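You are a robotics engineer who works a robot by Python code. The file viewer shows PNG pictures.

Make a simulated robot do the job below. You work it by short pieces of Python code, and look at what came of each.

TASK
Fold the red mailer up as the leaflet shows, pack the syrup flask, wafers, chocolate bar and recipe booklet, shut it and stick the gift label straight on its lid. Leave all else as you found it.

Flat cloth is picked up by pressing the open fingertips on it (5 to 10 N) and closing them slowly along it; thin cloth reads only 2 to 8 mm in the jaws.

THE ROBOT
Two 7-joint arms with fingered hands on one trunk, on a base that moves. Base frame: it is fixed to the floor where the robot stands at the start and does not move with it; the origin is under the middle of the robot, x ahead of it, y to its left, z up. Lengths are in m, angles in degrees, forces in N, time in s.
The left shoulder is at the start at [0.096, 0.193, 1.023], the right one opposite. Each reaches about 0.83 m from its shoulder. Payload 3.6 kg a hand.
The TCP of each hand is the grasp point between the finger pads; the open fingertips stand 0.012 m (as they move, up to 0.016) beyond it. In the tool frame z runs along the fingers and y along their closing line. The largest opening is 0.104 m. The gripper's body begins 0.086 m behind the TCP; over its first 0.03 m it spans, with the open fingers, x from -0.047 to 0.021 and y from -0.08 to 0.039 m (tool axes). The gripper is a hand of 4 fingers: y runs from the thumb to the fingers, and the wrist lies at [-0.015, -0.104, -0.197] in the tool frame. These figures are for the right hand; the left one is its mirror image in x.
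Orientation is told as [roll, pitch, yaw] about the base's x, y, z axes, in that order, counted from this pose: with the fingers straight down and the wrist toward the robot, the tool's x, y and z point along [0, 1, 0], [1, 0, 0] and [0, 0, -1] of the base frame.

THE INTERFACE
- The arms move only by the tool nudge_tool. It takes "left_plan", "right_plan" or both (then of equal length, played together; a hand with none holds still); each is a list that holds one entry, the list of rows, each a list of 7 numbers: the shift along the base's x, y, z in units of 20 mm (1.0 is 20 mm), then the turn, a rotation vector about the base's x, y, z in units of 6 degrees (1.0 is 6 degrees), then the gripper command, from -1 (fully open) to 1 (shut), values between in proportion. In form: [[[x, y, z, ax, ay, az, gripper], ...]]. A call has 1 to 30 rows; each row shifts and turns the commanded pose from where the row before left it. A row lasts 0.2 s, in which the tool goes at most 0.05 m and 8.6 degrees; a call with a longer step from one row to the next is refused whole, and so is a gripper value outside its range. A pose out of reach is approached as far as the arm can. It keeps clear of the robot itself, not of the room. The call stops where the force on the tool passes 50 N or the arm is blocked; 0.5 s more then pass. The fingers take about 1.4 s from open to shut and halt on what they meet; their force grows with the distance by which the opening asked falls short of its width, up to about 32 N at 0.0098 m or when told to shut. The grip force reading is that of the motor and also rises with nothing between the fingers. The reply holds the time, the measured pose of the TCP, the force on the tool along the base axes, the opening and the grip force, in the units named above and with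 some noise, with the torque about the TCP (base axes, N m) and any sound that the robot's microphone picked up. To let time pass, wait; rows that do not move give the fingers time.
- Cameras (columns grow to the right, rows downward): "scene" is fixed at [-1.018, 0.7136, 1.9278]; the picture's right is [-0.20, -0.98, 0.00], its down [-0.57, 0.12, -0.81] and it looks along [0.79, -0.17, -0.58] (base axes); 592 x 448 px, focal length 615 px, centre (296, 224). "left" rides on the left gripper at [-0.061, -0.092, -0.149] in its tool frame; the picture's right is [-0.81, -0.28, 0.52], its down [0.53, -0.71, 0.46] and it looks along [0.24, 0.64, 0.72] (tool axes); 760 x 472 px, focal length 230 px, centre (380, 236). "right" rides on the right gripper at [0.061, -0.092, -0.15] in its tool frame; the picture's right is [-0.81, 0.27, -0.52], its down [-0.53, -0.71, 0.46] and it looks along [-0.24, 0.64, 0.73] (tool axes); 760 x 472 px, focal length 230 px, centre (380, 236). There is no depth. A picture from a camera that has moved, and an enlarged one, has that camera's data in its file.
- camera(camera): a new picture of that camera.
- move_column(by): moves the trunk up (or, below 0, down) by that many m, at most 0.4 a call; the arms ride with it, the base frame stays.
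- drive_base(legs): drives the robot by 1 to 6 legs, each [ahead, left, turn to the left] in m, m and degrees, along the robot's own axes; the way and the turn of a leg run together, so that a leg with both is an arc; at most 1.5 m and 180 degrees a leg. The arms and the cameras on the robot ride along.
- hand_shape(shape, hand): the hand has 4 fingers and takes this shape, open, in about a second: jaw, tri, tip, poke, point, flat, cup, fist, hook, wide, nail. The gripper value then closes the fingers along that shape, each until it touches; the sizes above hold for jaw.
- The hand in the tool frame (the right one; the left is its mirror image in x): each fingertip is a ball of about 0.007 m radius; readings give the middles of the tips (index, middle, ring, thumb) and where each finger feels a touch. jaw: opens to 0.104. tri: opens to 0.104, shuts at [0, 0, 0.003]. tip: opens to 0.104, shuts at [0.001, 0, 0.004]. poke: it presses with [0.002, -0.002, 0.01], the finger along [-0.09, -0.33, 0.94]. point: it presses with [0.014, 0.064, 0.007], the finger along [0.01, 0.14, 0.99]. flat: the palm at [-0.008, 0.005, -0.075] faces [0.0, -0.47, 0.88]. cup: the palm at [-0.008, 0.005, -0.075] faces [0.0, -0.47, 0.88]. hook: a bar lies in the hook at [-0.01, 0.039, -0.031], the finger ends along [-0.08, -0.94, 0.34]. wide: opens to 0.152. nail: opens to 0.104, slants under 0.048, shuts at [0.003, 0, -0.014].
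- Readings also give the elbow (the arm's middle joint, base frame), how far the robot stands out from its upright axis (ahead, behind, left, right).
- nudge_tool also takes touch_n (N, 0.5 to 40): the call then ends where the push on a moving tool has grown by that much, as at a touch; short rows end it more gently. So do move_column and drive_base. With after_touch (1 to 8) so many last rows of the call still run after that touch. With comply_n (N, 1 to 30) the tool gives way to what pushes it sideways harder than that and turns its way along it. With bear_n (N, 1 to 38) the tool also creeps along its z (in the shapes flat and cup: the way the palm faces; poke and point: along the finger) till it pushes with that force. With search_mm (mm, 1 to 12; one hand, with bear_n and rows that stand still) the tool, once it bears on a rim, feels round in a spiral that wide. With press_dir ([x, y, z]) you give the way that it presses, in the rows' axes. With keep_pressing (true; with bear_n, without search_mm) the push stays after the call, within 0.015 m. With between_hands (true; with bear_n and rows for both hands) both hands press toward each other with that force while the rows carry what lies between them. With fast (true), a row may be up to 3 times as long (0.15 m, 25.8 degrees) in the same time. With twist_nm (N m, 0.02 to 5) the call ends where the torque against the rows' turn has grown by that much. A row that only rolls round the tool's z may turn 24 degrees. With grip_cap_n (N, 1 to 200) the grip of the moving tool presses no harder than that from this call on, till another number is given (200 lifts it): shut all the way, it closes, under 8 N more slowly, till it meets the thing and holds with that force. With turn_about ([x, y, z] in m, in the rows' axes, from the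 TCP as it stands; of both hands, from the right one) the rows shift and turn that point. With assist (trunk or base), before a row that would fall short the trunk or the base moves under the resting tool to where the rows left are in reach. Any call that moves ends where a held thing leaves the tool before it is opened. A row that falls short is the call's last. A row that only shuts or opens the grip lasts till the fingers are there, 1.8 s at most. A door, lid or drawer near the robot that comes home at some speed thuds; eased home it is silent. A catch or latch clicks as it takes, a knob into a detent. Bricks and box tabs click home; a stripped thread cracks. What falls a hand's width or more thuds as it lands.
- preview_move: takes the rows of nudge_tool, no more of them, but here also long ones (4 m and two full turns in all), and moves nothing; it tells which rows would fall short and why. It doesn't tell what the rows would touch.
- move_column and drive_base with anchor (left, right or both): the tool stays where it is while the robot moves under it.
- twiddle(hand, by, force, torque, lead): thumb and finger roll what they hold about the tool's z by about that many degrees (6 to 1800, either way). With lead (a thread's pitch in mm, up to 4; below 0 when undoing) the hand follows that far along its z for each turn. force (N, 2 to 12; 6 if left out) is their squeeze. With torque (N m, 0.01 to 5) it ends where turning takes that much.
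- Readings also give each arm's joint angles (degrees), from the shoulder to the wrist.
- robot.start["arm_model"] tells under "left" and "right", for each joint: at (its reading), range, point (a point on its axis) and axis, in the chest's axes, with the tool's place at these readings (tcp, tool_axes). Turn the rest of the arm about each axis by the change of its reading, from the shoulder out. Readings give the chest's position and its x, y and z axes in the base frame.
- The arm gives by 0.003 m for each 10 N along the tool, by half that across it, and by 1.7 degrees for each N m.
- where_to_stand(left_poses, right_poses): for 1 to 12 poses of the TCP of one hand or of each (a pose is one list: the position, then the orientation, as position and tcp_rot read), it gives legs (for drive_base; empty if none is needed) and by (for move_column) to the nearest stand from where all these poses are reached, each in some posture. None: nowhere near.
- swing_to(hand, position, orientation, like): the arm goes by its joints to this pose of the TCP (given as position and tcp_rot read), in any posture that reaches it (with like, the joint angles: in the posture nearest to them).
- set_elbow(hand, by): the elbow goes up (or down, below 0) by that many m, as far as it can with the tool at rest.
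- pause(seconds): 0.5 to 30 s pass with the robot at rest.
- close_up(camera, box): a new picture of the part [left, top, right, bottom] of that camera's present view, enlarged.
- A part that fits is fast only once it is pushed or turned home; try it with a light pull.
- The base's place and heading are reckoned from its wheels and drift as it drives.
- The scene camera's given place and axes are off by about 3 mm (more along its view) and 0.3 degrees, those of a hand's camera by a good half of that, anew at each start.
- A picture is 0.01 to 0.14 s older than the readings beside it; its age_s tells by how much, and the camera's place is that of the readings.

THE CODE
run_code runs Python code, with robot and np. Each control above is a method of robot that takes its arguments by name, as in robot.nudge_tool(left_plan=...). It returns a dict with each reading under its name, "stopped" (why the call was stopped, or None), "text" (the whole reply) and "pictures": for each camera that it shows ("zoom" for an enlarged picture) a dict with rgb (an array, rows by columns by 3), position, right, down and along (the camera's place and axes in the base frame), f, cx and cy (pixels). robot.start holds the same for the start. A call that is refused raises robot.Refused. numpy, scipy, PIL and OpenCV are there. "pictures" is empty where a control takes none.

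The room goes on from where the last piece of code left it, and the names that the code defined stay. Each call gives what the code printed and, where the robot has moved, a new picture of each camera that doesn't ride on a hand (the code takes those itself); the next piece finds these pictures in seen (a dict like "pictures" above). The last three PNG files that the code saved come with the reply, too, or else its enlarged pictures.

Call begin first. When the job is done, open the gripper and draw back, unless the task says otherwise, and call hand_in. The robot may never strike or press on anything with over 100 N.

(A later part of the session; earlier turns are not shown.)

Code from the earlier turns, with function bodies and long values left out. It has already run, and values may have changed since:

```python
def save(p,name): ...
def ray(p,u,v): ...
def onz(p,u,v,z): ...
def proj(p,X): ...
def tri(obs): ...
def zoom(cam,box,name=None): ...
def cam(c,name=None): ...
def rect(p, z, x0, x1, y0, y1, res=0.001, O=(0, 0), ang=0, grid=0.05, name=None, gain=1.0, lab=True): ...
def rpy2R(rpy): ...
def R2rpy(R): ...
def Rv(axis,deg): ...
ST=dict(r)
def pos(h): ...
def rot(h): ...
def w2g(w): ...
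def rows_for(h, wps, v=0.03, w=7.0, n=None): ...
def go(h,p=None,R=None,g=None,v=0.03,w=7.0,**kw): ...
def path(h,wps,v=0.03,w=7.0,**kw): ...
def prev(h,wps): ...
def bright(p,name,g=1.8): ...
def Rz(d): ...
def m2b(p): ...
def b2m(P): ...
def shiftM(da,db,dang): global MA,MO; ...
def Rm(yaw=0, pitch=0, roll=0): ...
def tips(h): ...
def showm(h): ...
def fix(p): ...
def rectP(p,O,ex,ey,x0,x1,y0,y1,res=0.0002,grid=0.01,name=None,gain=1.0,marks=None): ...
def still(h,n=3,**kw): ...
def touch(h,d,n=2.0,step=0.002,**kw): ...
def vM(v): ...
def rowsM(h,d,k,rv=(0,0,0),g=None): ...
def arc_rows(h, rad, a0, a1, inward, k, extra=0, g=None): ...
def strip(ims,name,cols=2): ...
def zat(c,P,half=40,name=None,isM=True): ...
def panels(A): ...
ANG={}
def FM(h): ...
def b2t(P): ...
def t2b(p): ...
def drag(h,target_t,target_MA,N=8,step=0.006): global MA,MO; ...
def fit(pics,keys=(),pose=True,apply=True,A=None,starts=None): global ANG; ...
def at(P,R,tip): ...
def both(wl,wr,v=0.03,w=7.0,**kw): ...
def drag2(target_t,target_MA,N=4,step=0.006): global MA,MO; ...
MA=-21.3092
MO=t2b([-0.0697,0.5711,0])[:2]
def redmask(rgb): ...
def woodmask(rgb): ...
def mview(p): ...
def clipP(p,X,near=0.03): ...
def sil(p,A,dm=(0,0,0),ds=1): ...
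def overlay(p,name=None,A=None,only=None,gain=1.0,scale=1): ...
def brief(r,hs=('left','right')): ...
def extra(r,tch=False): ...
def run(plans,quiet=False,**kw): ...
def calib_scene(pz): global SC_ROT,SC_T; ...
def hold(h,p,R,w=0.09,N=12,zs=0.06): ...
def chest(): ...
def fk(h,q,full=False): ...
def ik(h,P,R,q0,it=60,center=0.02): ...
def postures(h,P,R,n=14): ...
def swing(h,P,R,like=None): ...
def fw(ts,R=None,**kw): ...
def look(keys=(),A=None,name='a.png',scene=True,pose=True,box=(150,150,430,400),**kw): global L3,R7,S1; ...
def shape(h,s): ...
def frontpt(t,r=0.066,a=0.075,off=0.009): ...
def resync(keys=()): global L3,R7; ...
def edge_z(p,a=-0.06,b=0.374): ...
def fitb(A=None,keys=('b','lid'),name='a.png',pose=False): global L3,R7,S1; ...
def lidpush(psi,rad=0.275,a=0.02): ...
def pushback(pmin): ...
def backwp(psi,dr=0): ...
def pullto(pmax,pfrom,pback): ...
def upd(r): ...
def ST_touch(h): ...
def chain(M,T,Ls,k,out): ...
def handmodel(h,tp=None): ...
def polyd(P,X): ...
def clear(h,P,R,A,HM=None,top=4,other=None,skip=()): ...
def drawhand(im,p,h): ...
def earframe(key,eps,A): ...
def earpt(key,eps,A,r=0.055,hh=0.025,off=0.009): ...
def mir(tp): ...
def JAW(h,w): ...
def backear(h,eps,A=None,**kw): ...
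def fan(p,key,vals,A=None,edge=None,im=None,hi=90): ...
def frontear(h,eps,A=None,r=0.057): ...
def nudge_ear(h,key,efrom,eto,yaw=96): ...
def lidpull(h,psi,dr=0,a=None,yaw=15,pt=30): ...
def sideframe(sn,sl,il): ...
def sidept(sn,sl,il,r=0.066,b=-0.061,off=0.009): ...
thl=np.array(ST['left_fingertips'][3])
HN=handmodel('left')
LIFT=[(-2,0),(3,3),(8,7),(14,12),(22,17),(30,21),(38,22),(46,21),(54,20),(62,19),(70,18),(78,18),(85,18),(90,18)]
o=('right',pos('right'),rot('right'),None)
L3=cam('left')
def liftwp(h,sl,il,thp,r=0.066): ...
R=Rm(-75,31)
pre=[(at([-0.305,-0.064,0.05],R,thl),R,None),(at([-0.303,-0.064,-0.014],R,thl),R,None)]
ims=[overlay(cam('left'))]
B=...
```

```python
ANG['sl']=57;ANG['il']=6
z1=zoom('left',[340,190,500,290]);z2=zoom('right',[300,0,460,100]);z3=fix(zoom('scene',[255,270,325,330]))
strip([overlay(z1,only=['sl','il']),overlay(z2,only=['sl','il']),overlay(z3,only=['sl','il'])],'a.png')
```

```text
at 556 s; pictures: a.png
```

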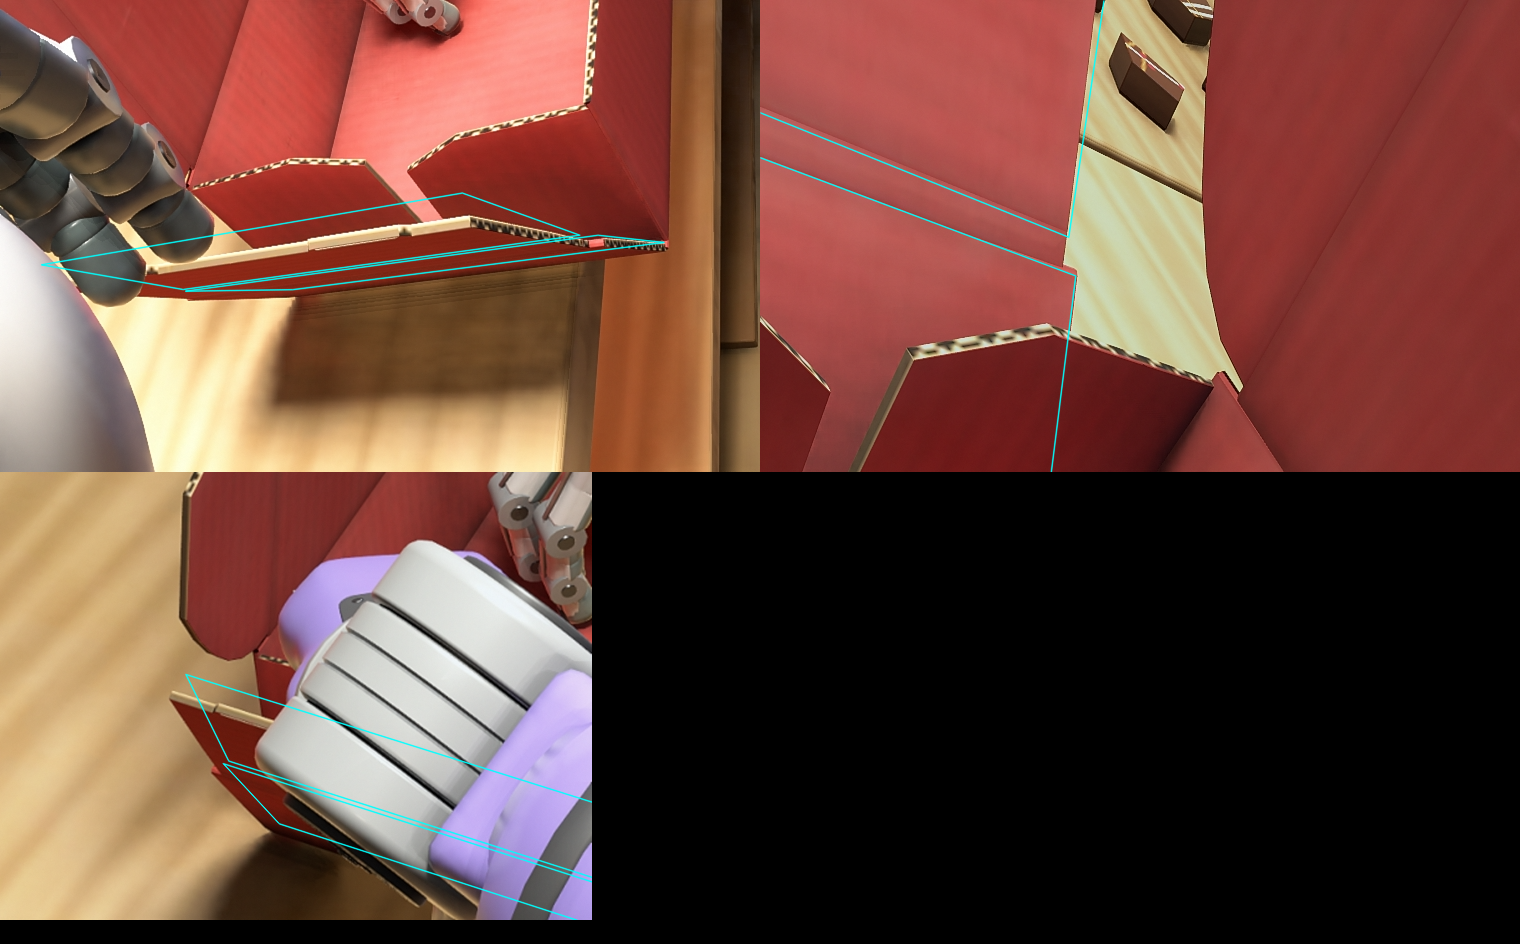

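```python
ANG['sl']=56;ANG['il']=4
print(ST['left_fingertips'])
def rollwp(h,sl,il,bb=0.0,info=False,extra_off=0.0):
    s=1 if h=='right' else -1;sn=h[0]
    pt=np.interp(il+sl-90,[-40,16,60,90,125,160],[32,28,22,16,6,0]);R=Rm(s*90,pt)
    r=np.interp(il,[20,90,150,180],[0.060,0.058,0.058,0.055])
    p=sidept(sn,sl,il,r=r,b=bb,off=0.0092+extra_off)
    w=0.066
    if il>100: w=min(0.066,(abs(s*0.1285-p[0]))/np.cos(np.radians(pt))-0.0154)
    w=max(w,0.004);tp=JAW(h,w);HM=handmodel(h,tp);B={**ANG,'s'+sn:sl,'i'+sn:il}
    P=at(p,R,tp[1])
    if il<150:
        S,nm=HM;X=np.array([b2m(P+R@x[:3]) for x in S]);m=np.array([n[:3] in('idx','mid','rin') for n in nm])
        d=(polyd(panels(B)['i'+sn],X)-S[:,3]-0.0012)[m].min()
        if d<0: P=P+vM(sideframe(sn,sl,il)[2])*(-d)
    if info:
        oh='left' if h=='right' else 'right'
        print(sl,il,'w %.3f'%w,b2m(P).round(3),clear(h,P,R,B,HM,top=5,other=(oh,pos(oh),rot(oh),None)))
    return (P,R,w2g(w))
ROLL=[(50,2),(58,5),(66,10),(74,13),(82,15),(90,16),(91,28),(91,40),(91,52),(91,64),(91,76),(91,88),(91,100),(91,112),(91,124),(91,136),(91,148),(91,160),(91,170),(91,178)]
for x in ROLL: rollwp('left',*x,info=True)
P,R,g=rollwp('left',50,2);pre=[(P+vM([-0.05,0,0.06]),R,g),(P+vM([-0.03,0,0.0]),R,g)]
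for w_ in pre: print(clear('left',w_[0],w_[1],ANG))
prev('left',pre+[rollwp('left',*x) for x in ROLL[::2]]);
```

```text
[[-0.0066, 0.0429, 0.0041], [0.0112, 0.0431, 0.0037], [0.0272, 0.0419, 0.0002], [-0.0005, -0.0426, 0.0035]]
50 2 w 0.066 [-0.259 -0.011  0.084] [(0, 'il', 'mid1'), (53, 'table', 'th2'), (60, 'sl', 'mid2'), (75, 'dl', 'ring1'), (106, 'ebl', 'mid2')]
58 5 w 0.066 [-0.239 -0.011  0.102] [(0, 'il', 'mid1'), (59, 'sl', 'mid2'), (61, 'dl', 'ring1'), (71, 'table', 'th2'), (93, 'efl', 'idx2')]
66 10 w 0.066 [-0.214 -0.011  0.117] [(0, 'il', 'mid1'), (53, 'dl', 'ring0'), (58, 'sl', 'mid2'), (81, 'ebl', 'ring2'), (81, 'efl', 'idx2')]
74 13 w 0.066 [-0.19  -0.011  0.126] [(1, 'il', 'mid2'), (49, 'dl', 'ring0'), (58, 'sl', 'mid2'), (70, 'lid', 'ring1'), (72, 'ebl', 'ring2')]
82 15 w 0.066 [-0.168 -0.011  0.13 ] [(1, 'il', 'mid2'), (46, 'dl', 'palm'), (58, 'lid', 'ring1'), (58, 'sl', 'idx2'), (67, 'ebl', 'ring2')]
90 16 w 0.066 [-0.147 -0.011  0.13 ] [(1, 'il', 'mid2'), (44, 'dl', 'palm'), (52, 'lid', 'ring0'), (58, 'sl', 'idx2'), (62, 'tuck', 'ring0')]
91 28 w 0.066 [-0.132 -0.011  0.128] [(1, 'il', 'mid2'), (42, 'dl', 'palm'), (49, 'sl', 'th2'), (50, 'lid', 'ring0'), (52, 'tuck', 'palm')]
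91 40 w 0.066 [-0.121 -0.011  0.123] [(0, 'il', 'mid2'), (38, 'sl', 'th2'), (42, 'dl', 'palm'), (45, 'lid', 'palm'), (47, 'efl', 'th2')]
91 52 w 0.066 [-0.111 -0.011  0.116] [(1, 'il', 'mid2'), (27, 'sl', 'th2'), (36, 'efl', 'th2'), (41, 'dl', 'palm'), (41, 'ebl', 'th2')]
91 64 w 0.066 [-0.103 -0.011  0.107] [(0, 'il', 'mid2'), (17, 'sl', 'th2'), (27, 'efl', 'th2'), (32, 'ebl', 'th2'), (40, 'dl', 'palm')]
91 76 w 0.066 [-0.097 -0.011  0.097] [(1, 'il', 'mid2'), (10, 'sl', 'th2'), (19, 'efl', 'th2'), (25, 'ebl', 'th2'), (39, 'dl', 'palm')]
91 88 w 0.066 [-0.094 -0.011  0.087] [(1, 'il', 'mid2'), (8, 'sl', 'th2'), (13, 'efl', 'th2'), (21, 'ebl', 'th2'), (38, 'dl', 'wrist')]
91 100 w 0.066 [-0.093 -0.011  0.076] [(0, 'il', 'idx2'), (7, 'sl', 'th2'), (11, 'efl', 'th2'), (20, 'ebl', 'th2'), (37, 'dl', 'wrist')]
91 112 w 0.060 [-0.092 -0.011  0.067] [(0, 'il', 'idx2'), (3, 'sl', 'th2'), (8, 'efl', 'th2'), (17, 'ebl', 'th2'), (35, 'dl', 'wrist')]
91 124 w 0.055 [-0.094 -0.011  0.057] [(0, 'il', 'idx2'), (3, 'sl', 'th2'), (8, 'efl', 'th2'), (16, 'ebl', 'th2'), (34, 'dl', 'wrist')]
91 136 w 0.049 [-0.097 -0.011  0.047] [(0, 'il', 'idx2'), (3, 'sl', 'th2'), (8, 'efl', 'th2'), (15, 'ebl', 'th2'), (32, 'dl', 'wrist')]
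91 148 w 0.041 [-0.101 -0.011  0.039] [(0, 'il', 'idx2'), (3, 'sl', 'th2'), (8, 'efl', 'th2'), (15, 'ebl', 'th2'), (26, 'base', 'mid2')]
91 160 w 0.030 [-0.106 -0.011  0.034] [(0, 'il', 'idx2'), (3, 'sl', 'th2'), (8, 'efl', 'th2'), (14, 'ebl', 'th2'), (19, 'base', 'mid2')]
91 170 w 0.021 [-0.11  -0.011  0.03 ] [(0, 'il', 'idx2'), (3, 'sl', 'th2'), (8, 'efl', 'th2'), (13, 'ebl', 'ring2'), (16, 'base', 'mid2')]
91 178 w 0.013 [-0.114 -0.011  0.029] [(0, 'il', 'idx2'), (3, 'efl', 'idx2'), (3, 'sl', 'th2'), (5, 'ebl', 'ring2'), (14, 'base', 'mid2')]
[(63, 'il', 'idx2'), (106, 'dl', 'ring2'), (111, 'table', 'th2'), (138, 'sl', 'idx2')]
[(44, 'il', 'mid1'), (51, 'table', 'th2'), (88, 'sl', 'idx2'), (95, 'dl', 'ring1')]
every row is in reach
left fingertips at the last pose, as now bent (base frame): [[0.09, 0.399, 0.826], [0.101, 0.413, 0.826], [0.11, 0.426, 0.83], [0.025, 0.455, 0.827]]
at 556 s; pictures: scene
```

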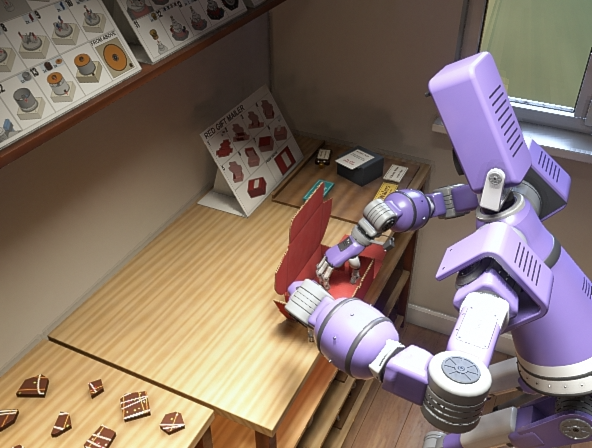

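```python
def rollrun(h,seg,**kw):
    r=run({h:rows_for(h,[rollwp(h,*x) for x in seg],0.007,4)+rowsM(h,[0,0,0],3,g=rollwp(h,*seg[-1])[2])},**kw)
    ANG['s'+h[0]],ANG['i'+h[0]]=seg[-1];return r
path('left',pre,quiet=True);path('left',[rollwp('left',50,2)],0.008,quiet=True)
ims=[]
for seg in(ROLL[1:6],ROLL[6:9],ROLL[9:11],ROLL[11:12]):
    r=rollrun('left',seg)
    ims.append(overlay(cam('left')) if seg[-1][1]<60 else overlay(cam('right')))
    if np.linalg.norm(FM('left'))>7 or r['stopped'] or not any(ST_touch('left')): break
strip(ims,'a.png');z1=zat('left',[-0.1,-0.07,0.08],50,'b.png');z2=zat('right',[-0.09,-0.02,0.07],80,'c.png')
```

```text
t=564.6 stopped=None
 left M=[-0.147  -0.0109  0.1303] rpy=[0.0, -28.2, -36.5] FM=[-0.5  0.9  0.2] w=0.0652 gf=0.0
 left_touch: [-, [0.0069, 0.0472, 0.0072], -, -] | right_touch: [[0.01, 0.0375, 0.0107], [-0.008, 0.0349, 0.0104], -, [0.0031, -0.0418, 0.0104]]
t=566.9 stopped=None
 left M=[-0.1114 -0.0108  0.1157] rpy=[0.2, -22.9, -36.3] FM=[-1.4  0.4  1.3] w=0.0662 gf=0.0
 left_touch: [[-0.0091, 0.0445, 0.0105], [0.0074, 0.04, 0.0125], -, -] | right_touch: [[0.0099, 0.0373, 0.011], [-0.0077, 0.035, 0.0103], -, [0.0043, -0.0422, 0.0109]]
t=568.4 stopped=None
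 left M=[-0.0962 -0.0109  0.0963] rpy=[-0.2, -18.4, -36.3] FM=[-0.7 -0.9  1.6] w=0.0654 gf=0.0
 left_touch: [-, [0.0097, 0.0396, 0.0119], -, -] | right_touch: [[0.0105, 0.0381, 0.0108], [-0.0078, 0.035, 0.0111], -, [0.003, -0.0408, 0.0106]]
t=569.5 stopped=None
 left M=[-0.0963 -0.0111  0.0866] rpy=[0.0, -16.3, -35.7] FM=[0.1 0.1 1.2] w=0.0657 gf=0.1
 left_touch: [-, [0.0086, 0.0408, 0.012], -, -] | right_touch: [[0.0106, 0.0383, 0.0109], [-0.0083, 0.0351, 0.0117], -, [0.0038, -0.0418, 0.0107]]
at 570 s; pictures: scene, a.png, b.png, c.png
```

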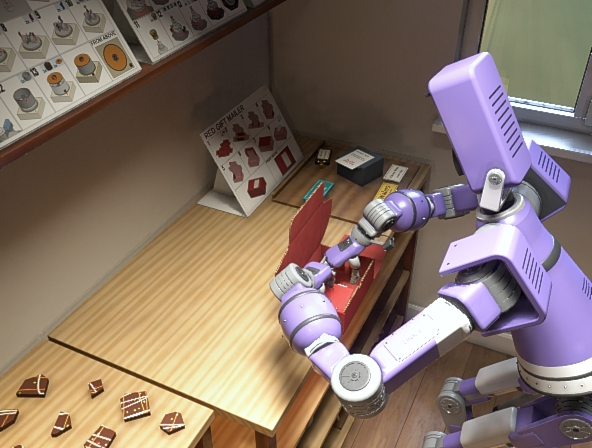

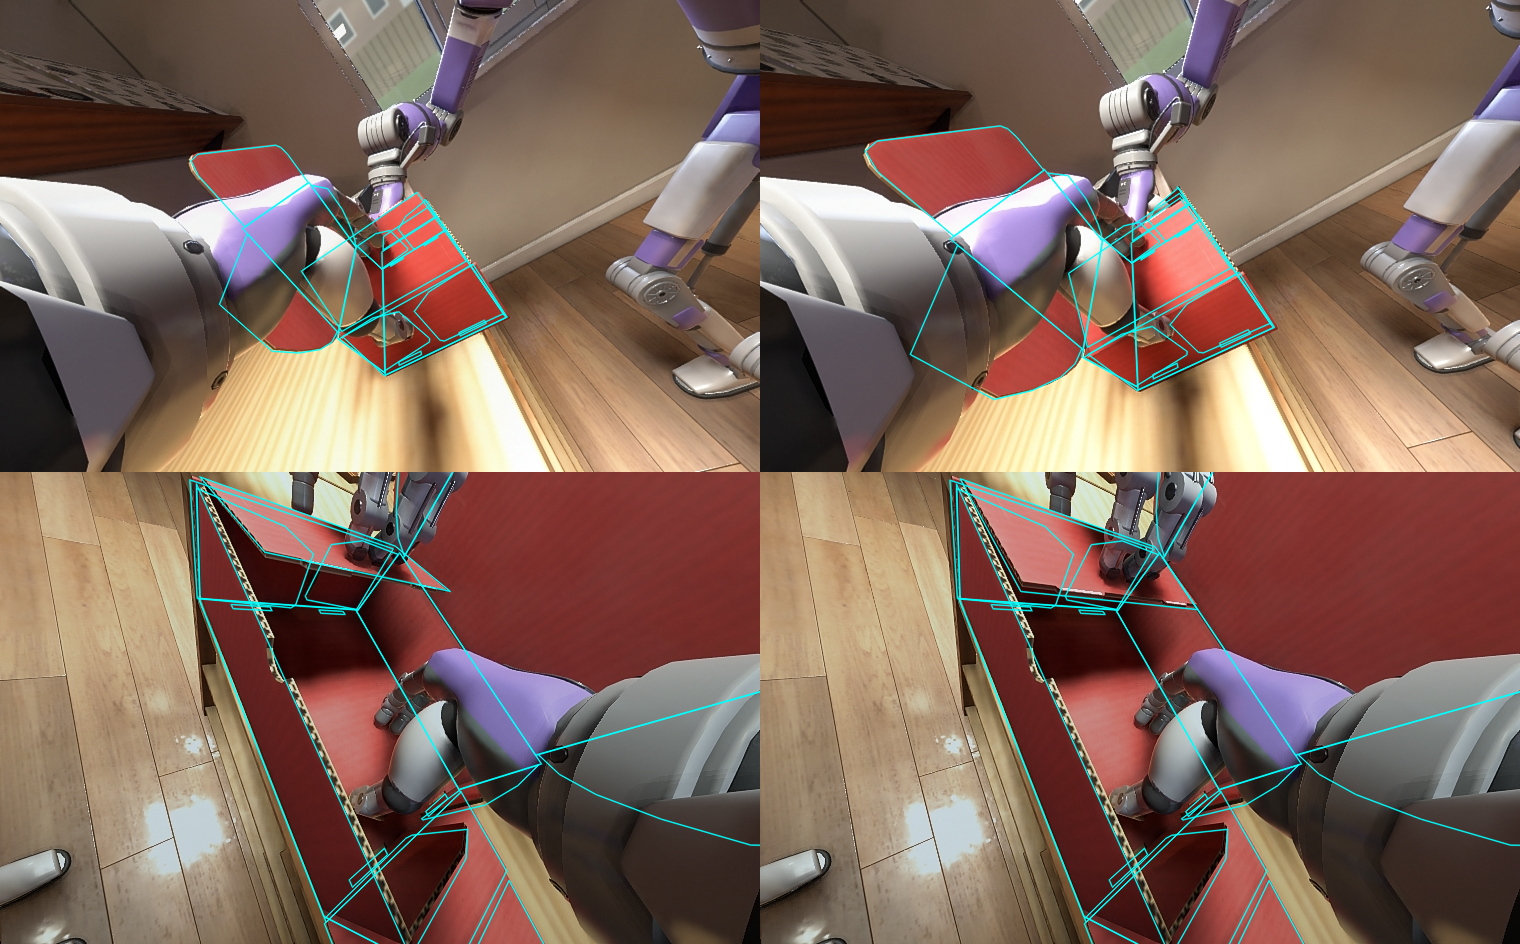

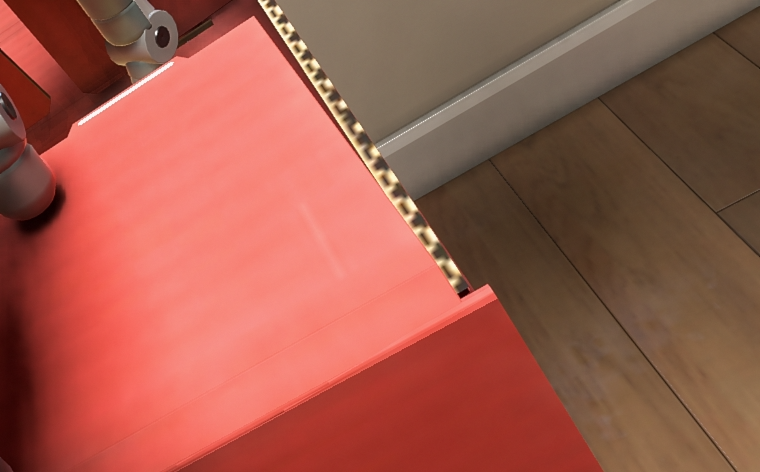

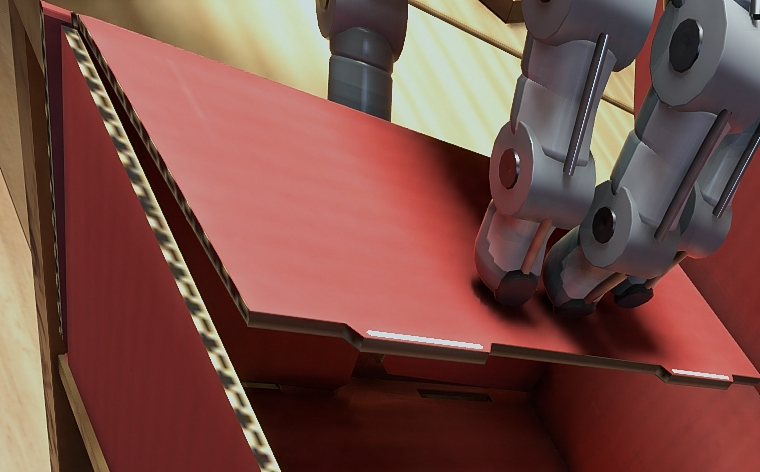

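```python
ims=[]
for seg in([(91,94),(91,100)],[(91,112)],[(91,124),(91,136)],[(91,148)]):
    r=rollrun('left',seg)
    ims.append(overlay(zat('right',[-0.09,-0.02,0.05],90),only=['il','sl']))
    if np.linalg.norm(FM('left'))>7 or r['stopped'] or not any(ST_touch('left')): break
strip(ims,'a.png');z1=zat('left',[-0.1,-0.05,0.06],80,'b.png')
```

```text
t=570.6 stopped=None
 left M=[-0.092  -0.0106  0.0781] rpy=[-0.2, -13.1, -36.3] FM=[-0.6  0.4  1.5] w=0.0656 gf=0.0
 left_touch: [-, [0.0112, 0.04, 0.0117], -, -] | right_touch: [[0.0102, 0.0384, 0.0112], [-0.0079, 0.0348, 0.0116], -, [0.0043, -0.0421, 0.0106]]
t=572.1 stopped=None
 left M=[-0.094  -0.0105  0.0661] rpy=[0.2, -9.1, -36.1] FM=[-4.  -0.1  4.7] w=0.0547 gf=1.7
 left_touch: [[-0.0064, 0.0285, 0.0091], [0.0113, 0.0341, 0.0121], -, [0.0005, -0.0317, 0.0046]] | right_touch: [[0.0098, 0.0378, 0.0108], [-0.0078, 0.0347, 0.0113], -, [0.0041, -0.042, 0.0101]]
t=574.0 stopped=None
 left M=[-0.096  -0.0119  0.0466] rpy=[0.1, -3.8, -36.2] FM=[-4.4  0.1  4.6] w=0.0464 gf=1.8
 left_touch: [[-0.0061, 0.0228, 0.0073], -, -, [0.0008, -0.0271, 0.0031]] | right_touch: [[0.01, 0.0377, 0.0107], [-0.008, 0.0348, 0.0113], -, [0.0038, -0.042, 0.0097]]
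t=575.5 stopped=None
 left M=[-0.0997 -0.0099  0.039 ] rpy=[-0.1, -1.9, -36.2] FM=[-2.1  0.2  3.1] w=0.0398 gf=1.7
 left_touch: [[-0.0057, 0.0192, 0.0068], -, -, [-0.0002, -0.0229, 0.0033]] | right_touch: [[0.01, 0.0372, 0.0113], [-0.0081, 0.0352, 0.0108], -, [0.004, -0.0424, 0.0111]]
at 576 s; pictures: scene, a.png, b.png
```

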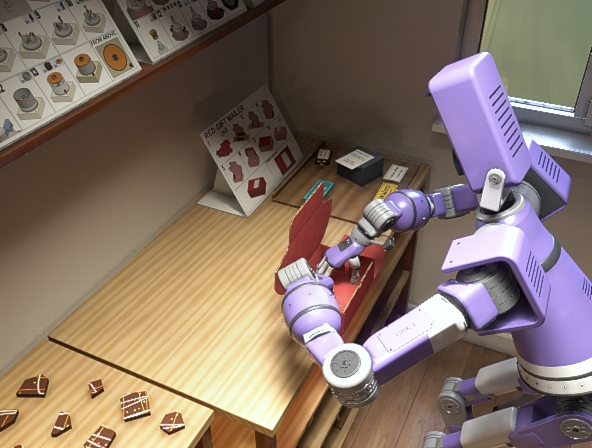

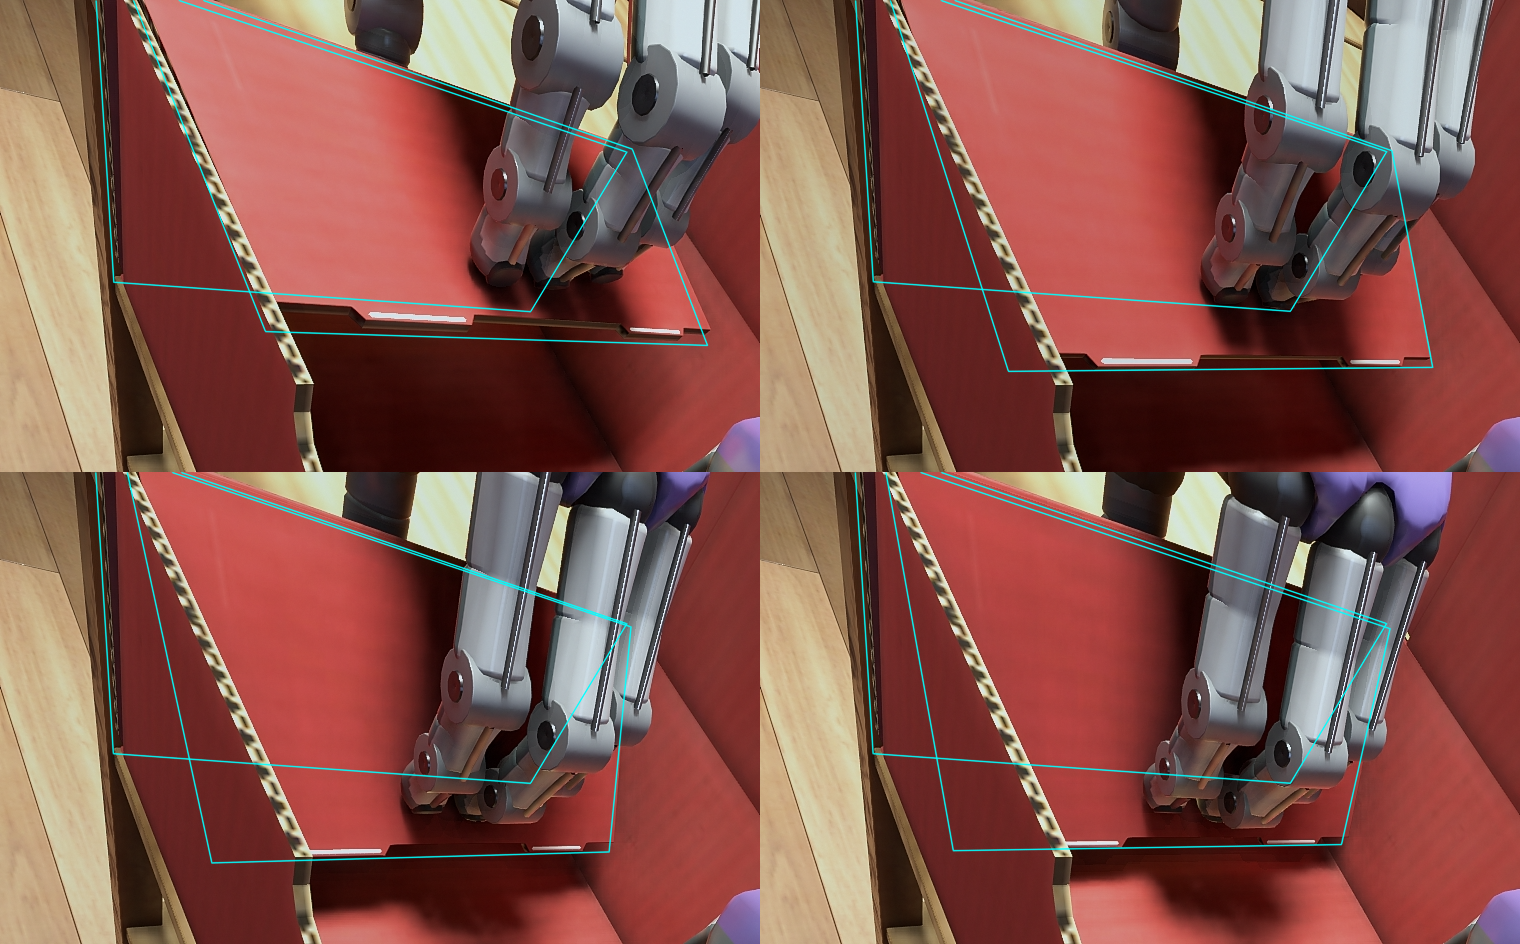

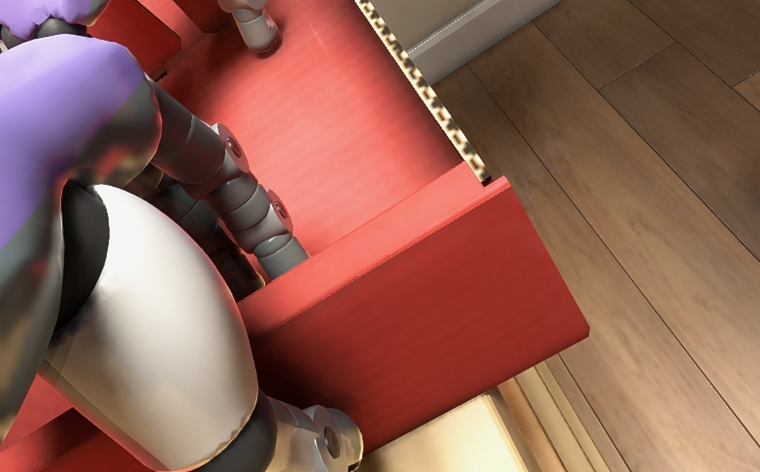

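```python
ims=[]
for seg in([(91,160)],[(91,170)],[(91,178)]):
    r=rollrun('left',seg)
    ims.append(zat('right',[-0.10,0.02,0.02],50)['rgb'])
    if np.linalg.norm(FM('left'))>10 or r['stopped'] or 'click' in r['text']: break
strip(ims+[cam('right')['rgb']],'a.png')
```

```text
t=577.0 stopped=None
 left M=[-0.1051 -0.0115  0.0336] rpy=[0.0, -0.1, -36.1] FM=[0.7 0.2 1.7] w=0.0226 gf=1.3
 left_touch: [[-0.0062, 0.0111, 0.0045], -, [0.0274, 0.0089, 0.0027], [0.0004, -0.0123, 0.0031]] | right_touch: [[0.0093, 0.0353, 0.011], [-0.0068, 0.0339, 0.0116], -, [-0.0002, -0.0451, 0.0111]]
t=578.1 stopped=None
 left M=[-0.1098 -0.0117  0.0298] rpy=[0.0, -0.2, -36.1] FM=[ 1.8 -0.6  2. ] w=0.0204 gf=0.0
 left_touch: [[-0.0061, 0.01, 0.0048], -, [0.0277, 0.0091, 0.0008], -] | right_touch: [[0.0086, 0.0353, 0.011], [-0.0074, 0.0337, 0.0109], -, [-0.0004, -0.0448, 0.0112]]
t=579.4 stopped=None
 left M=[-0.1155 -0.0106  0.0299] rpy=[0.0, 0.4, -36.3] FM=[ 0.6 -1.8 -0.3] w=0.0139 gf=5.6
 left_touch: [[-0.0063, 0.0069, 0.0027], [0.0102, 0.0071, 0.0028], [0.0286, 0.0062, 0.0003], [-0.0005, -0.0023, 0.0008]] | right_touch: [[0.0086, 0.0363, 0.0109], [-0.0077, 0.0341, 0.0116], -, [0.0002, -0.044, 0.0103]]
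at 579 s; pictures: scene, a.png
```

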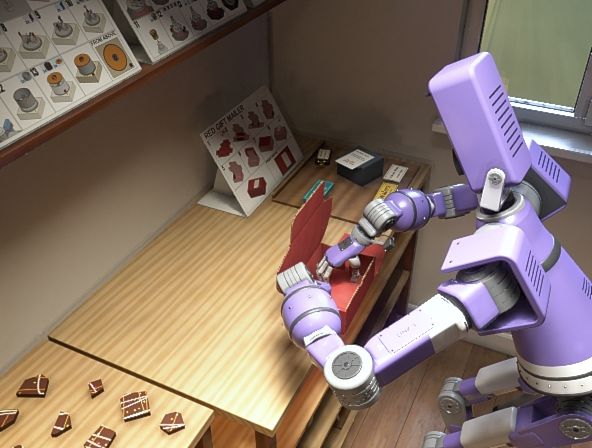

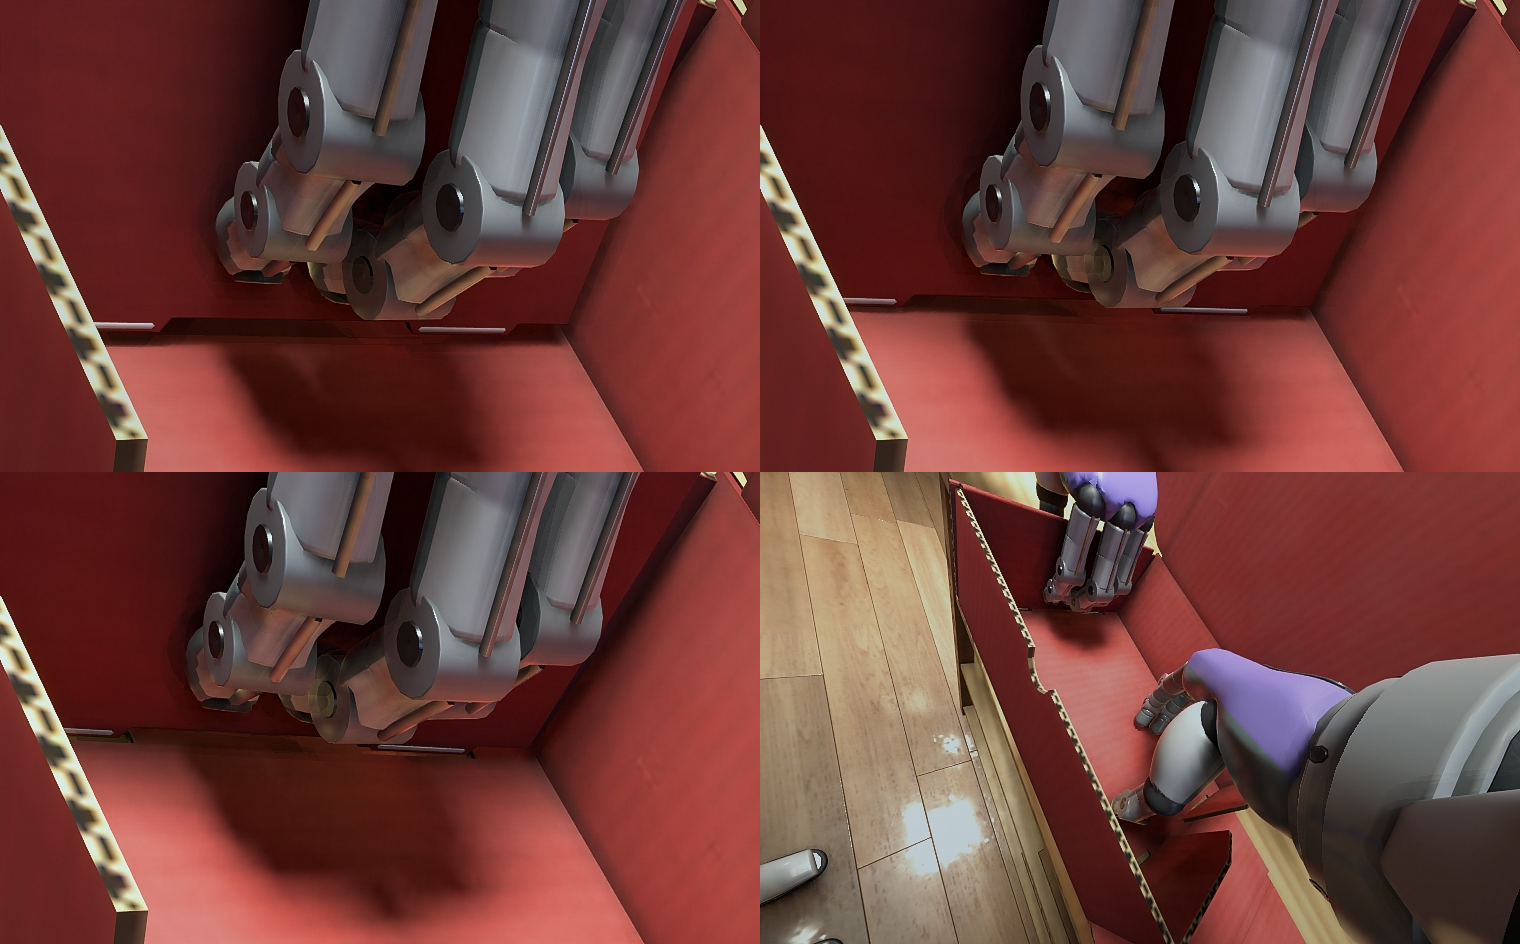

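```python
print([k for k in r.keys() if not k.startswith(('left_','right_'))])
r=run({'left':rowsM('left',[0,0,0],4,g=w2g(0.005))});print(r['text'][-500:])
i1=zat('right',[-0.10,0.02,0.02],50)['rgb']
r=run({'left':rowsM('left',[0,0,0],4,g=w2g(0.03))})
i2=zat('right',[-0.10,0.02,0.02],50)['rgb']
strip([i1,i2,cam('right')['rgb'],cam('left')['rgb']],'a.png')
```

```text
['stopped', 'text', 'time', "left joints allow a turn about the tool's z of", 'trunk travel left (down, up)', 'robot x, y, heading', 'stands out', 'chest position', 'chest axes', 'pictures']
t=580.9 stopped=None
 left M=[-0.1156 -0.0106  0.0299] rpy=[-0.1, 0.2, -36.3] FM=[-0.2  0.4  1.6] w=0.0107 gf=19.3
 left_touch: [[-0.008, 0.0068, 0.0029], [0.0096, 0.0072, 0.0023], [0.027, 0.0061, 0.0005], [-0.0008, -0.0021, 0.0014]] | right_touch: [[0.0095, 0.0364, 0.0108], [-0.0066, 0.0348, 0.011], -, [0.0, -0.0456, 0.0115]]
, 0.0108], [-0.0066, 0.0348, 0.011], -, [0.0, -0.0456, 0.0115]]
right_joint angles: [67.5, 38.5, -54.4, 122.0, 37.6, -73.4, 27.0]
right_elbow: [0.3294, -0.0157, 0.9424]
left joints allow a turn about the tool's z of: [150.0, -120.0]
trunk travel left (down, up): [-0.372, 0.164]
robot x, y, heading: [-0.1178, -0.0052, 54.4]
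stands out: [0.531, 0.267, 0.494, 0.443]
chest position: [-0.0795, 0.0429, 1.1502]
chest axes: [[0.5059, 0.7012, -0.5024], [-0.8109, 0.5853, 0.0003], [0.2943, 0.4072, 0.8646]]
t=582.6 stopped=None
 left M=[-0.1155 -0.0108  0.0298] rpy=[-0.2, 0.2, -36.3] FM=[ 0.9  0.4 -0.3] w=0.0319 gf=0.0
 left_touch: [[-0.0064, 0.0171, 0.0041], [0.0111, 0.0159, 0.0055], -, -] | right_touch: [[0.0094, 0.0363, 0.0113], [-0.0071, 0.0352, 0.0108], -, [-0.0002, -0.0452, 0.0109]]
at 583 s; pictures: scene, a.png
```

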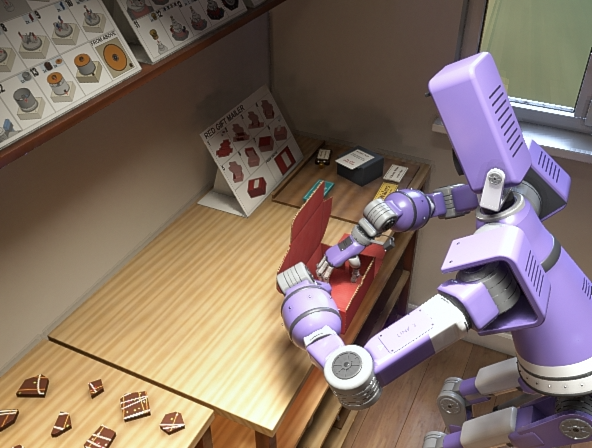

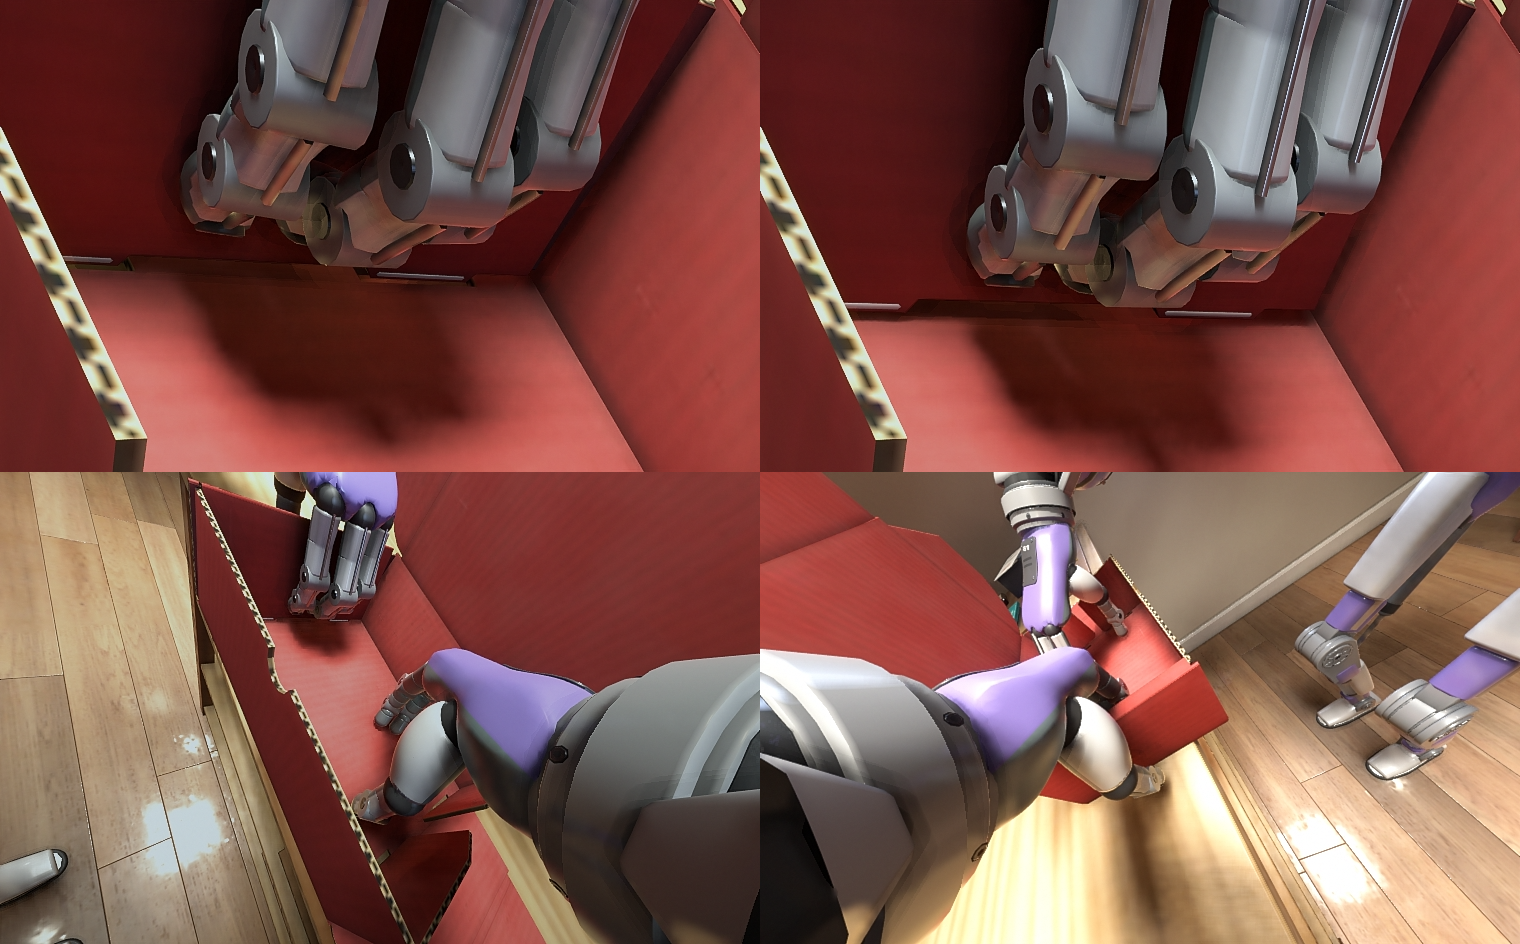

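```python
r=run({'left':rowsM('left',[0,0,0],5,g=w2g(0.005))})
def zz(): 
    p=zat('right',[-0.11,0.04,0.004],39);return np.clip(np.asarray(p['rgb'])*1.8,0,255)
ims=[zz()]
for i in range(3):
    r=run({'left':rowsM('left',[0,0,-0.003],3)+rowsM('left',[0,0,0],2)})
    ims.append(zz())
    if 'click' in r['text'] or FM('left')[2]>22: break
strip(ims,'a.png');z1=zat('left',[-0.115,-0.06,0.07],50,'b.png')
```

```text
t=584.4 stopped=None
 left M=[-0.1169 -0.0106  0.0286] rpy=[-0.1, 0.2, -36.3] FM=[-1.7  1.3 -0.6] w=0.0147 gf=32.1
 left_touch: [[-0.0081, 0.0081, 0.0014], [0.0105, 0.0076, 0.0014], [0.027, 0.008, 0.0], [-0.0002, -0.0011, 0.0001]] | right_touch: [[0.0093, 0.0355, 0.0112], [-0.0066, 0.0336, 0.0112], -, [0.0001, -0.0456, 0.0112]]
t=585.5 stopped=None
 left M=[-0.1168 -0.0104  0.0282] rpy=[0.0, 0.1, -36.3] FM=[-3.9 -1.   5.1] w=0.0147 gf=32.2
 left_touch: [[-0.0078, 0.0082, 0.0017], [0.0113, 0.0087, 0.0021], [0.0264, 0.0082, -0.0003], [-0.0019, -0.0009, 0.0002]] | right_touch: [[0.0095, 0.0356, 0.0108], [-0.0072, 0.0339, 0.0105], -, [-0.0001, -0.0465, 0.0108]]
t=586.8 stopped=None
 left M=[-0.116  -0.0098  0.0268] rpy=[0.1, -0.1, -36.5] FM=[-4.4 -2.4  8.3] w=0.0148 gf=32.3
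 left_touch: [[-0.0069, 0.0081, 0.0027], [0.0115, 0.0081, 0.0023], [0.0264, 0.0086, 0.0001], [-0.002, -0.0016, 0.0]] | right_touch: [[0.0083, 0.0358, 0.0113], [-0.0069, 0.0347, 0.0107], -, [-0.0003, -0.0449, 0.01]]
t=587.9 stopped=None
 left M=[-0.1161 -0.0099  0.0281] rpy=[0.2, -0.1, -36.5] FM=[-5.7 -2.1 14.7] w=0.0153 gf=32.0
 left_touch: [[-0.0044, 0.0078, 0.0015], [0.0108, 0.0061, 0.0006], [0.027, 0.0068, -0.0007], [-0.0007, -0.0013, -0.0001]] | right_touch: [[0.0084, 0.0375, 0.011], [-0.0072, 0.035, 0.0111], -, [0.0004, -0.0455, 0.0108]]
at 588 s; pictures: scene, a.png, b.png
```

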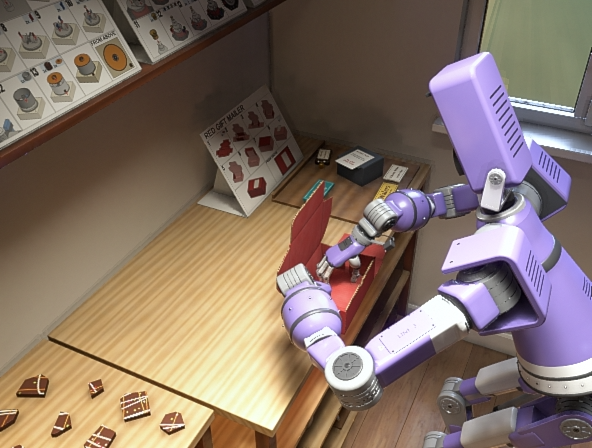

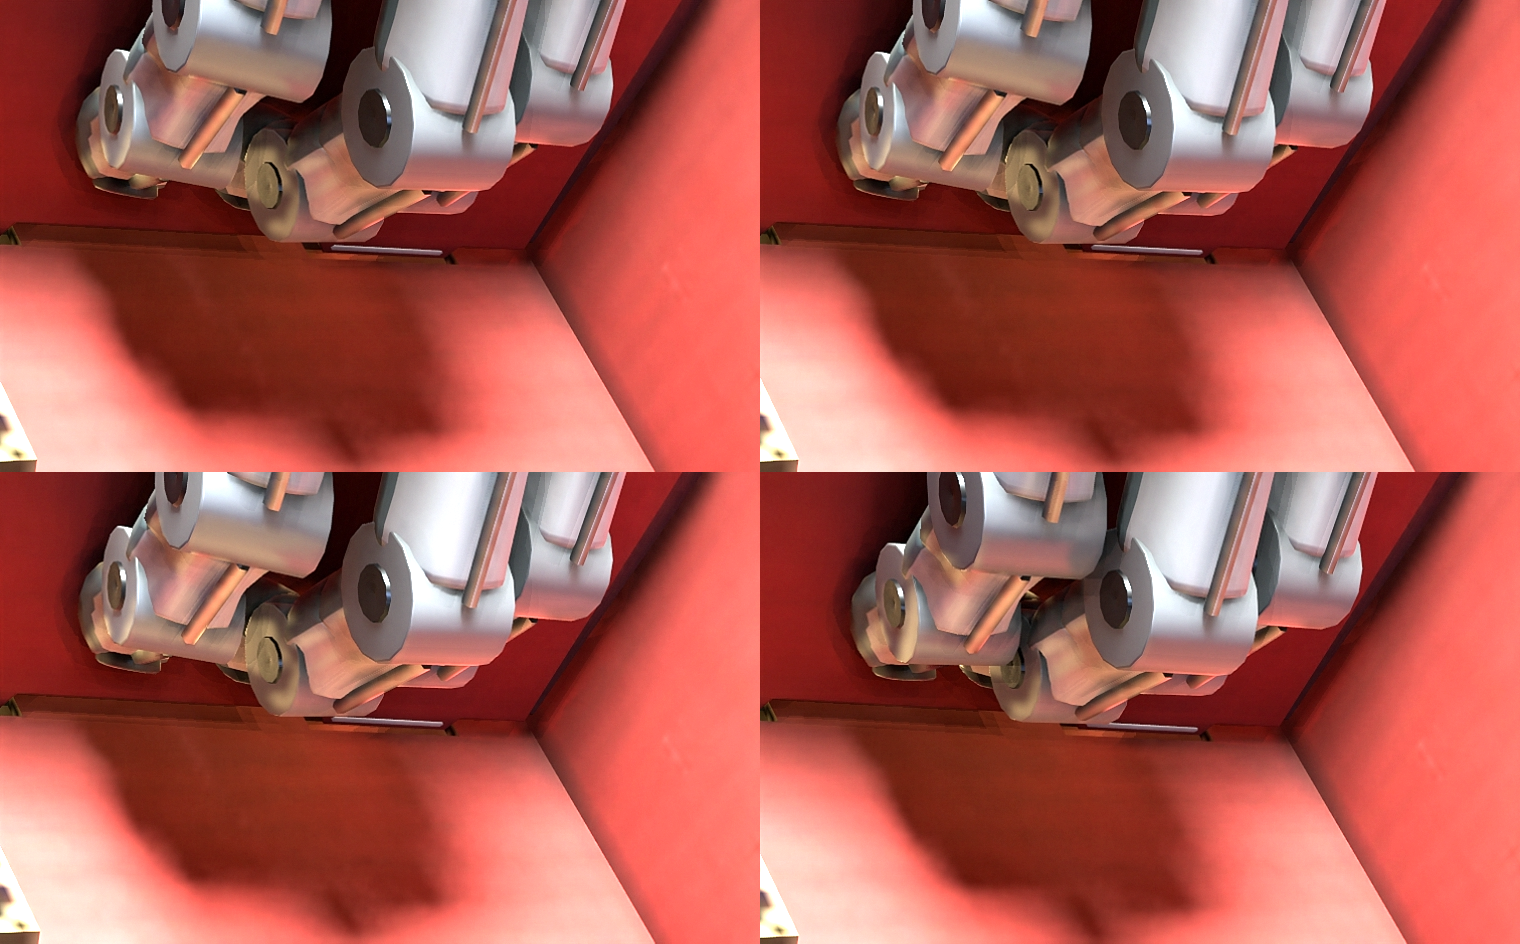

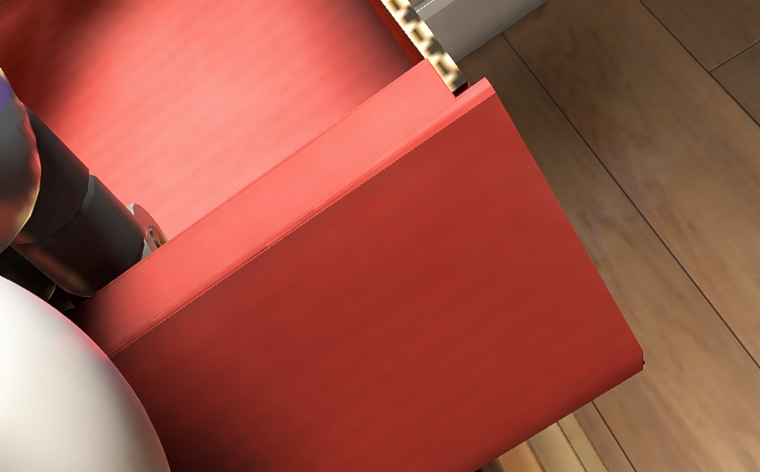

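```python
r=run({'left':rowsM('left',[0,0,0.007],4)+rowsM('left',[0,0,0],2)})
ANG['sl']=90;ANG['il']=180
def zb(c,P,half,g=1.6): 
    p=zat(c,P,half);q=dict(p);q['rgb']=np.clip(np.asarray(p['rgb'])*g,0,255).astype(np.uint8);return q
za=zb('right',[-0.113,0.07,0.078],39);zb_=zb('right',[-0.113,-0.07,0.078],39);zc=zb('right',[-0.11,-0.04,0.004],39,2.2);zd=zb('left',[-0.113,-0.074,0.078],39,1.0)
strip([za,zb_,zc,zd],'a.png');strip([overlay(z) for z in(za,zb_,zc,zd)],'b.png')
```

```text
t=589.4 stopped=None
 left M=[-0.1157 -0.0116  0.0281] rpy=[-0.1, 0.1, -36.5] FM=[-2.8 -1.8  2.7] w=0.0147 gf=32.1
 left_touch: [[-0.0057, 0.0077, 0.0017], [0.0109, 0.0078, 0.0025], [0.0267, 0.0068, 0.0001], [-0.0009, -0.0009, -0.0001]] | right_touch: [[0.0094, 0.0364, 0.0111], [-0.0069, 0.0345, 0.0114], -, [0.0001, -0.0451, 0.0116]]
at 589 s; pictures: scene, a.png, b.png
```

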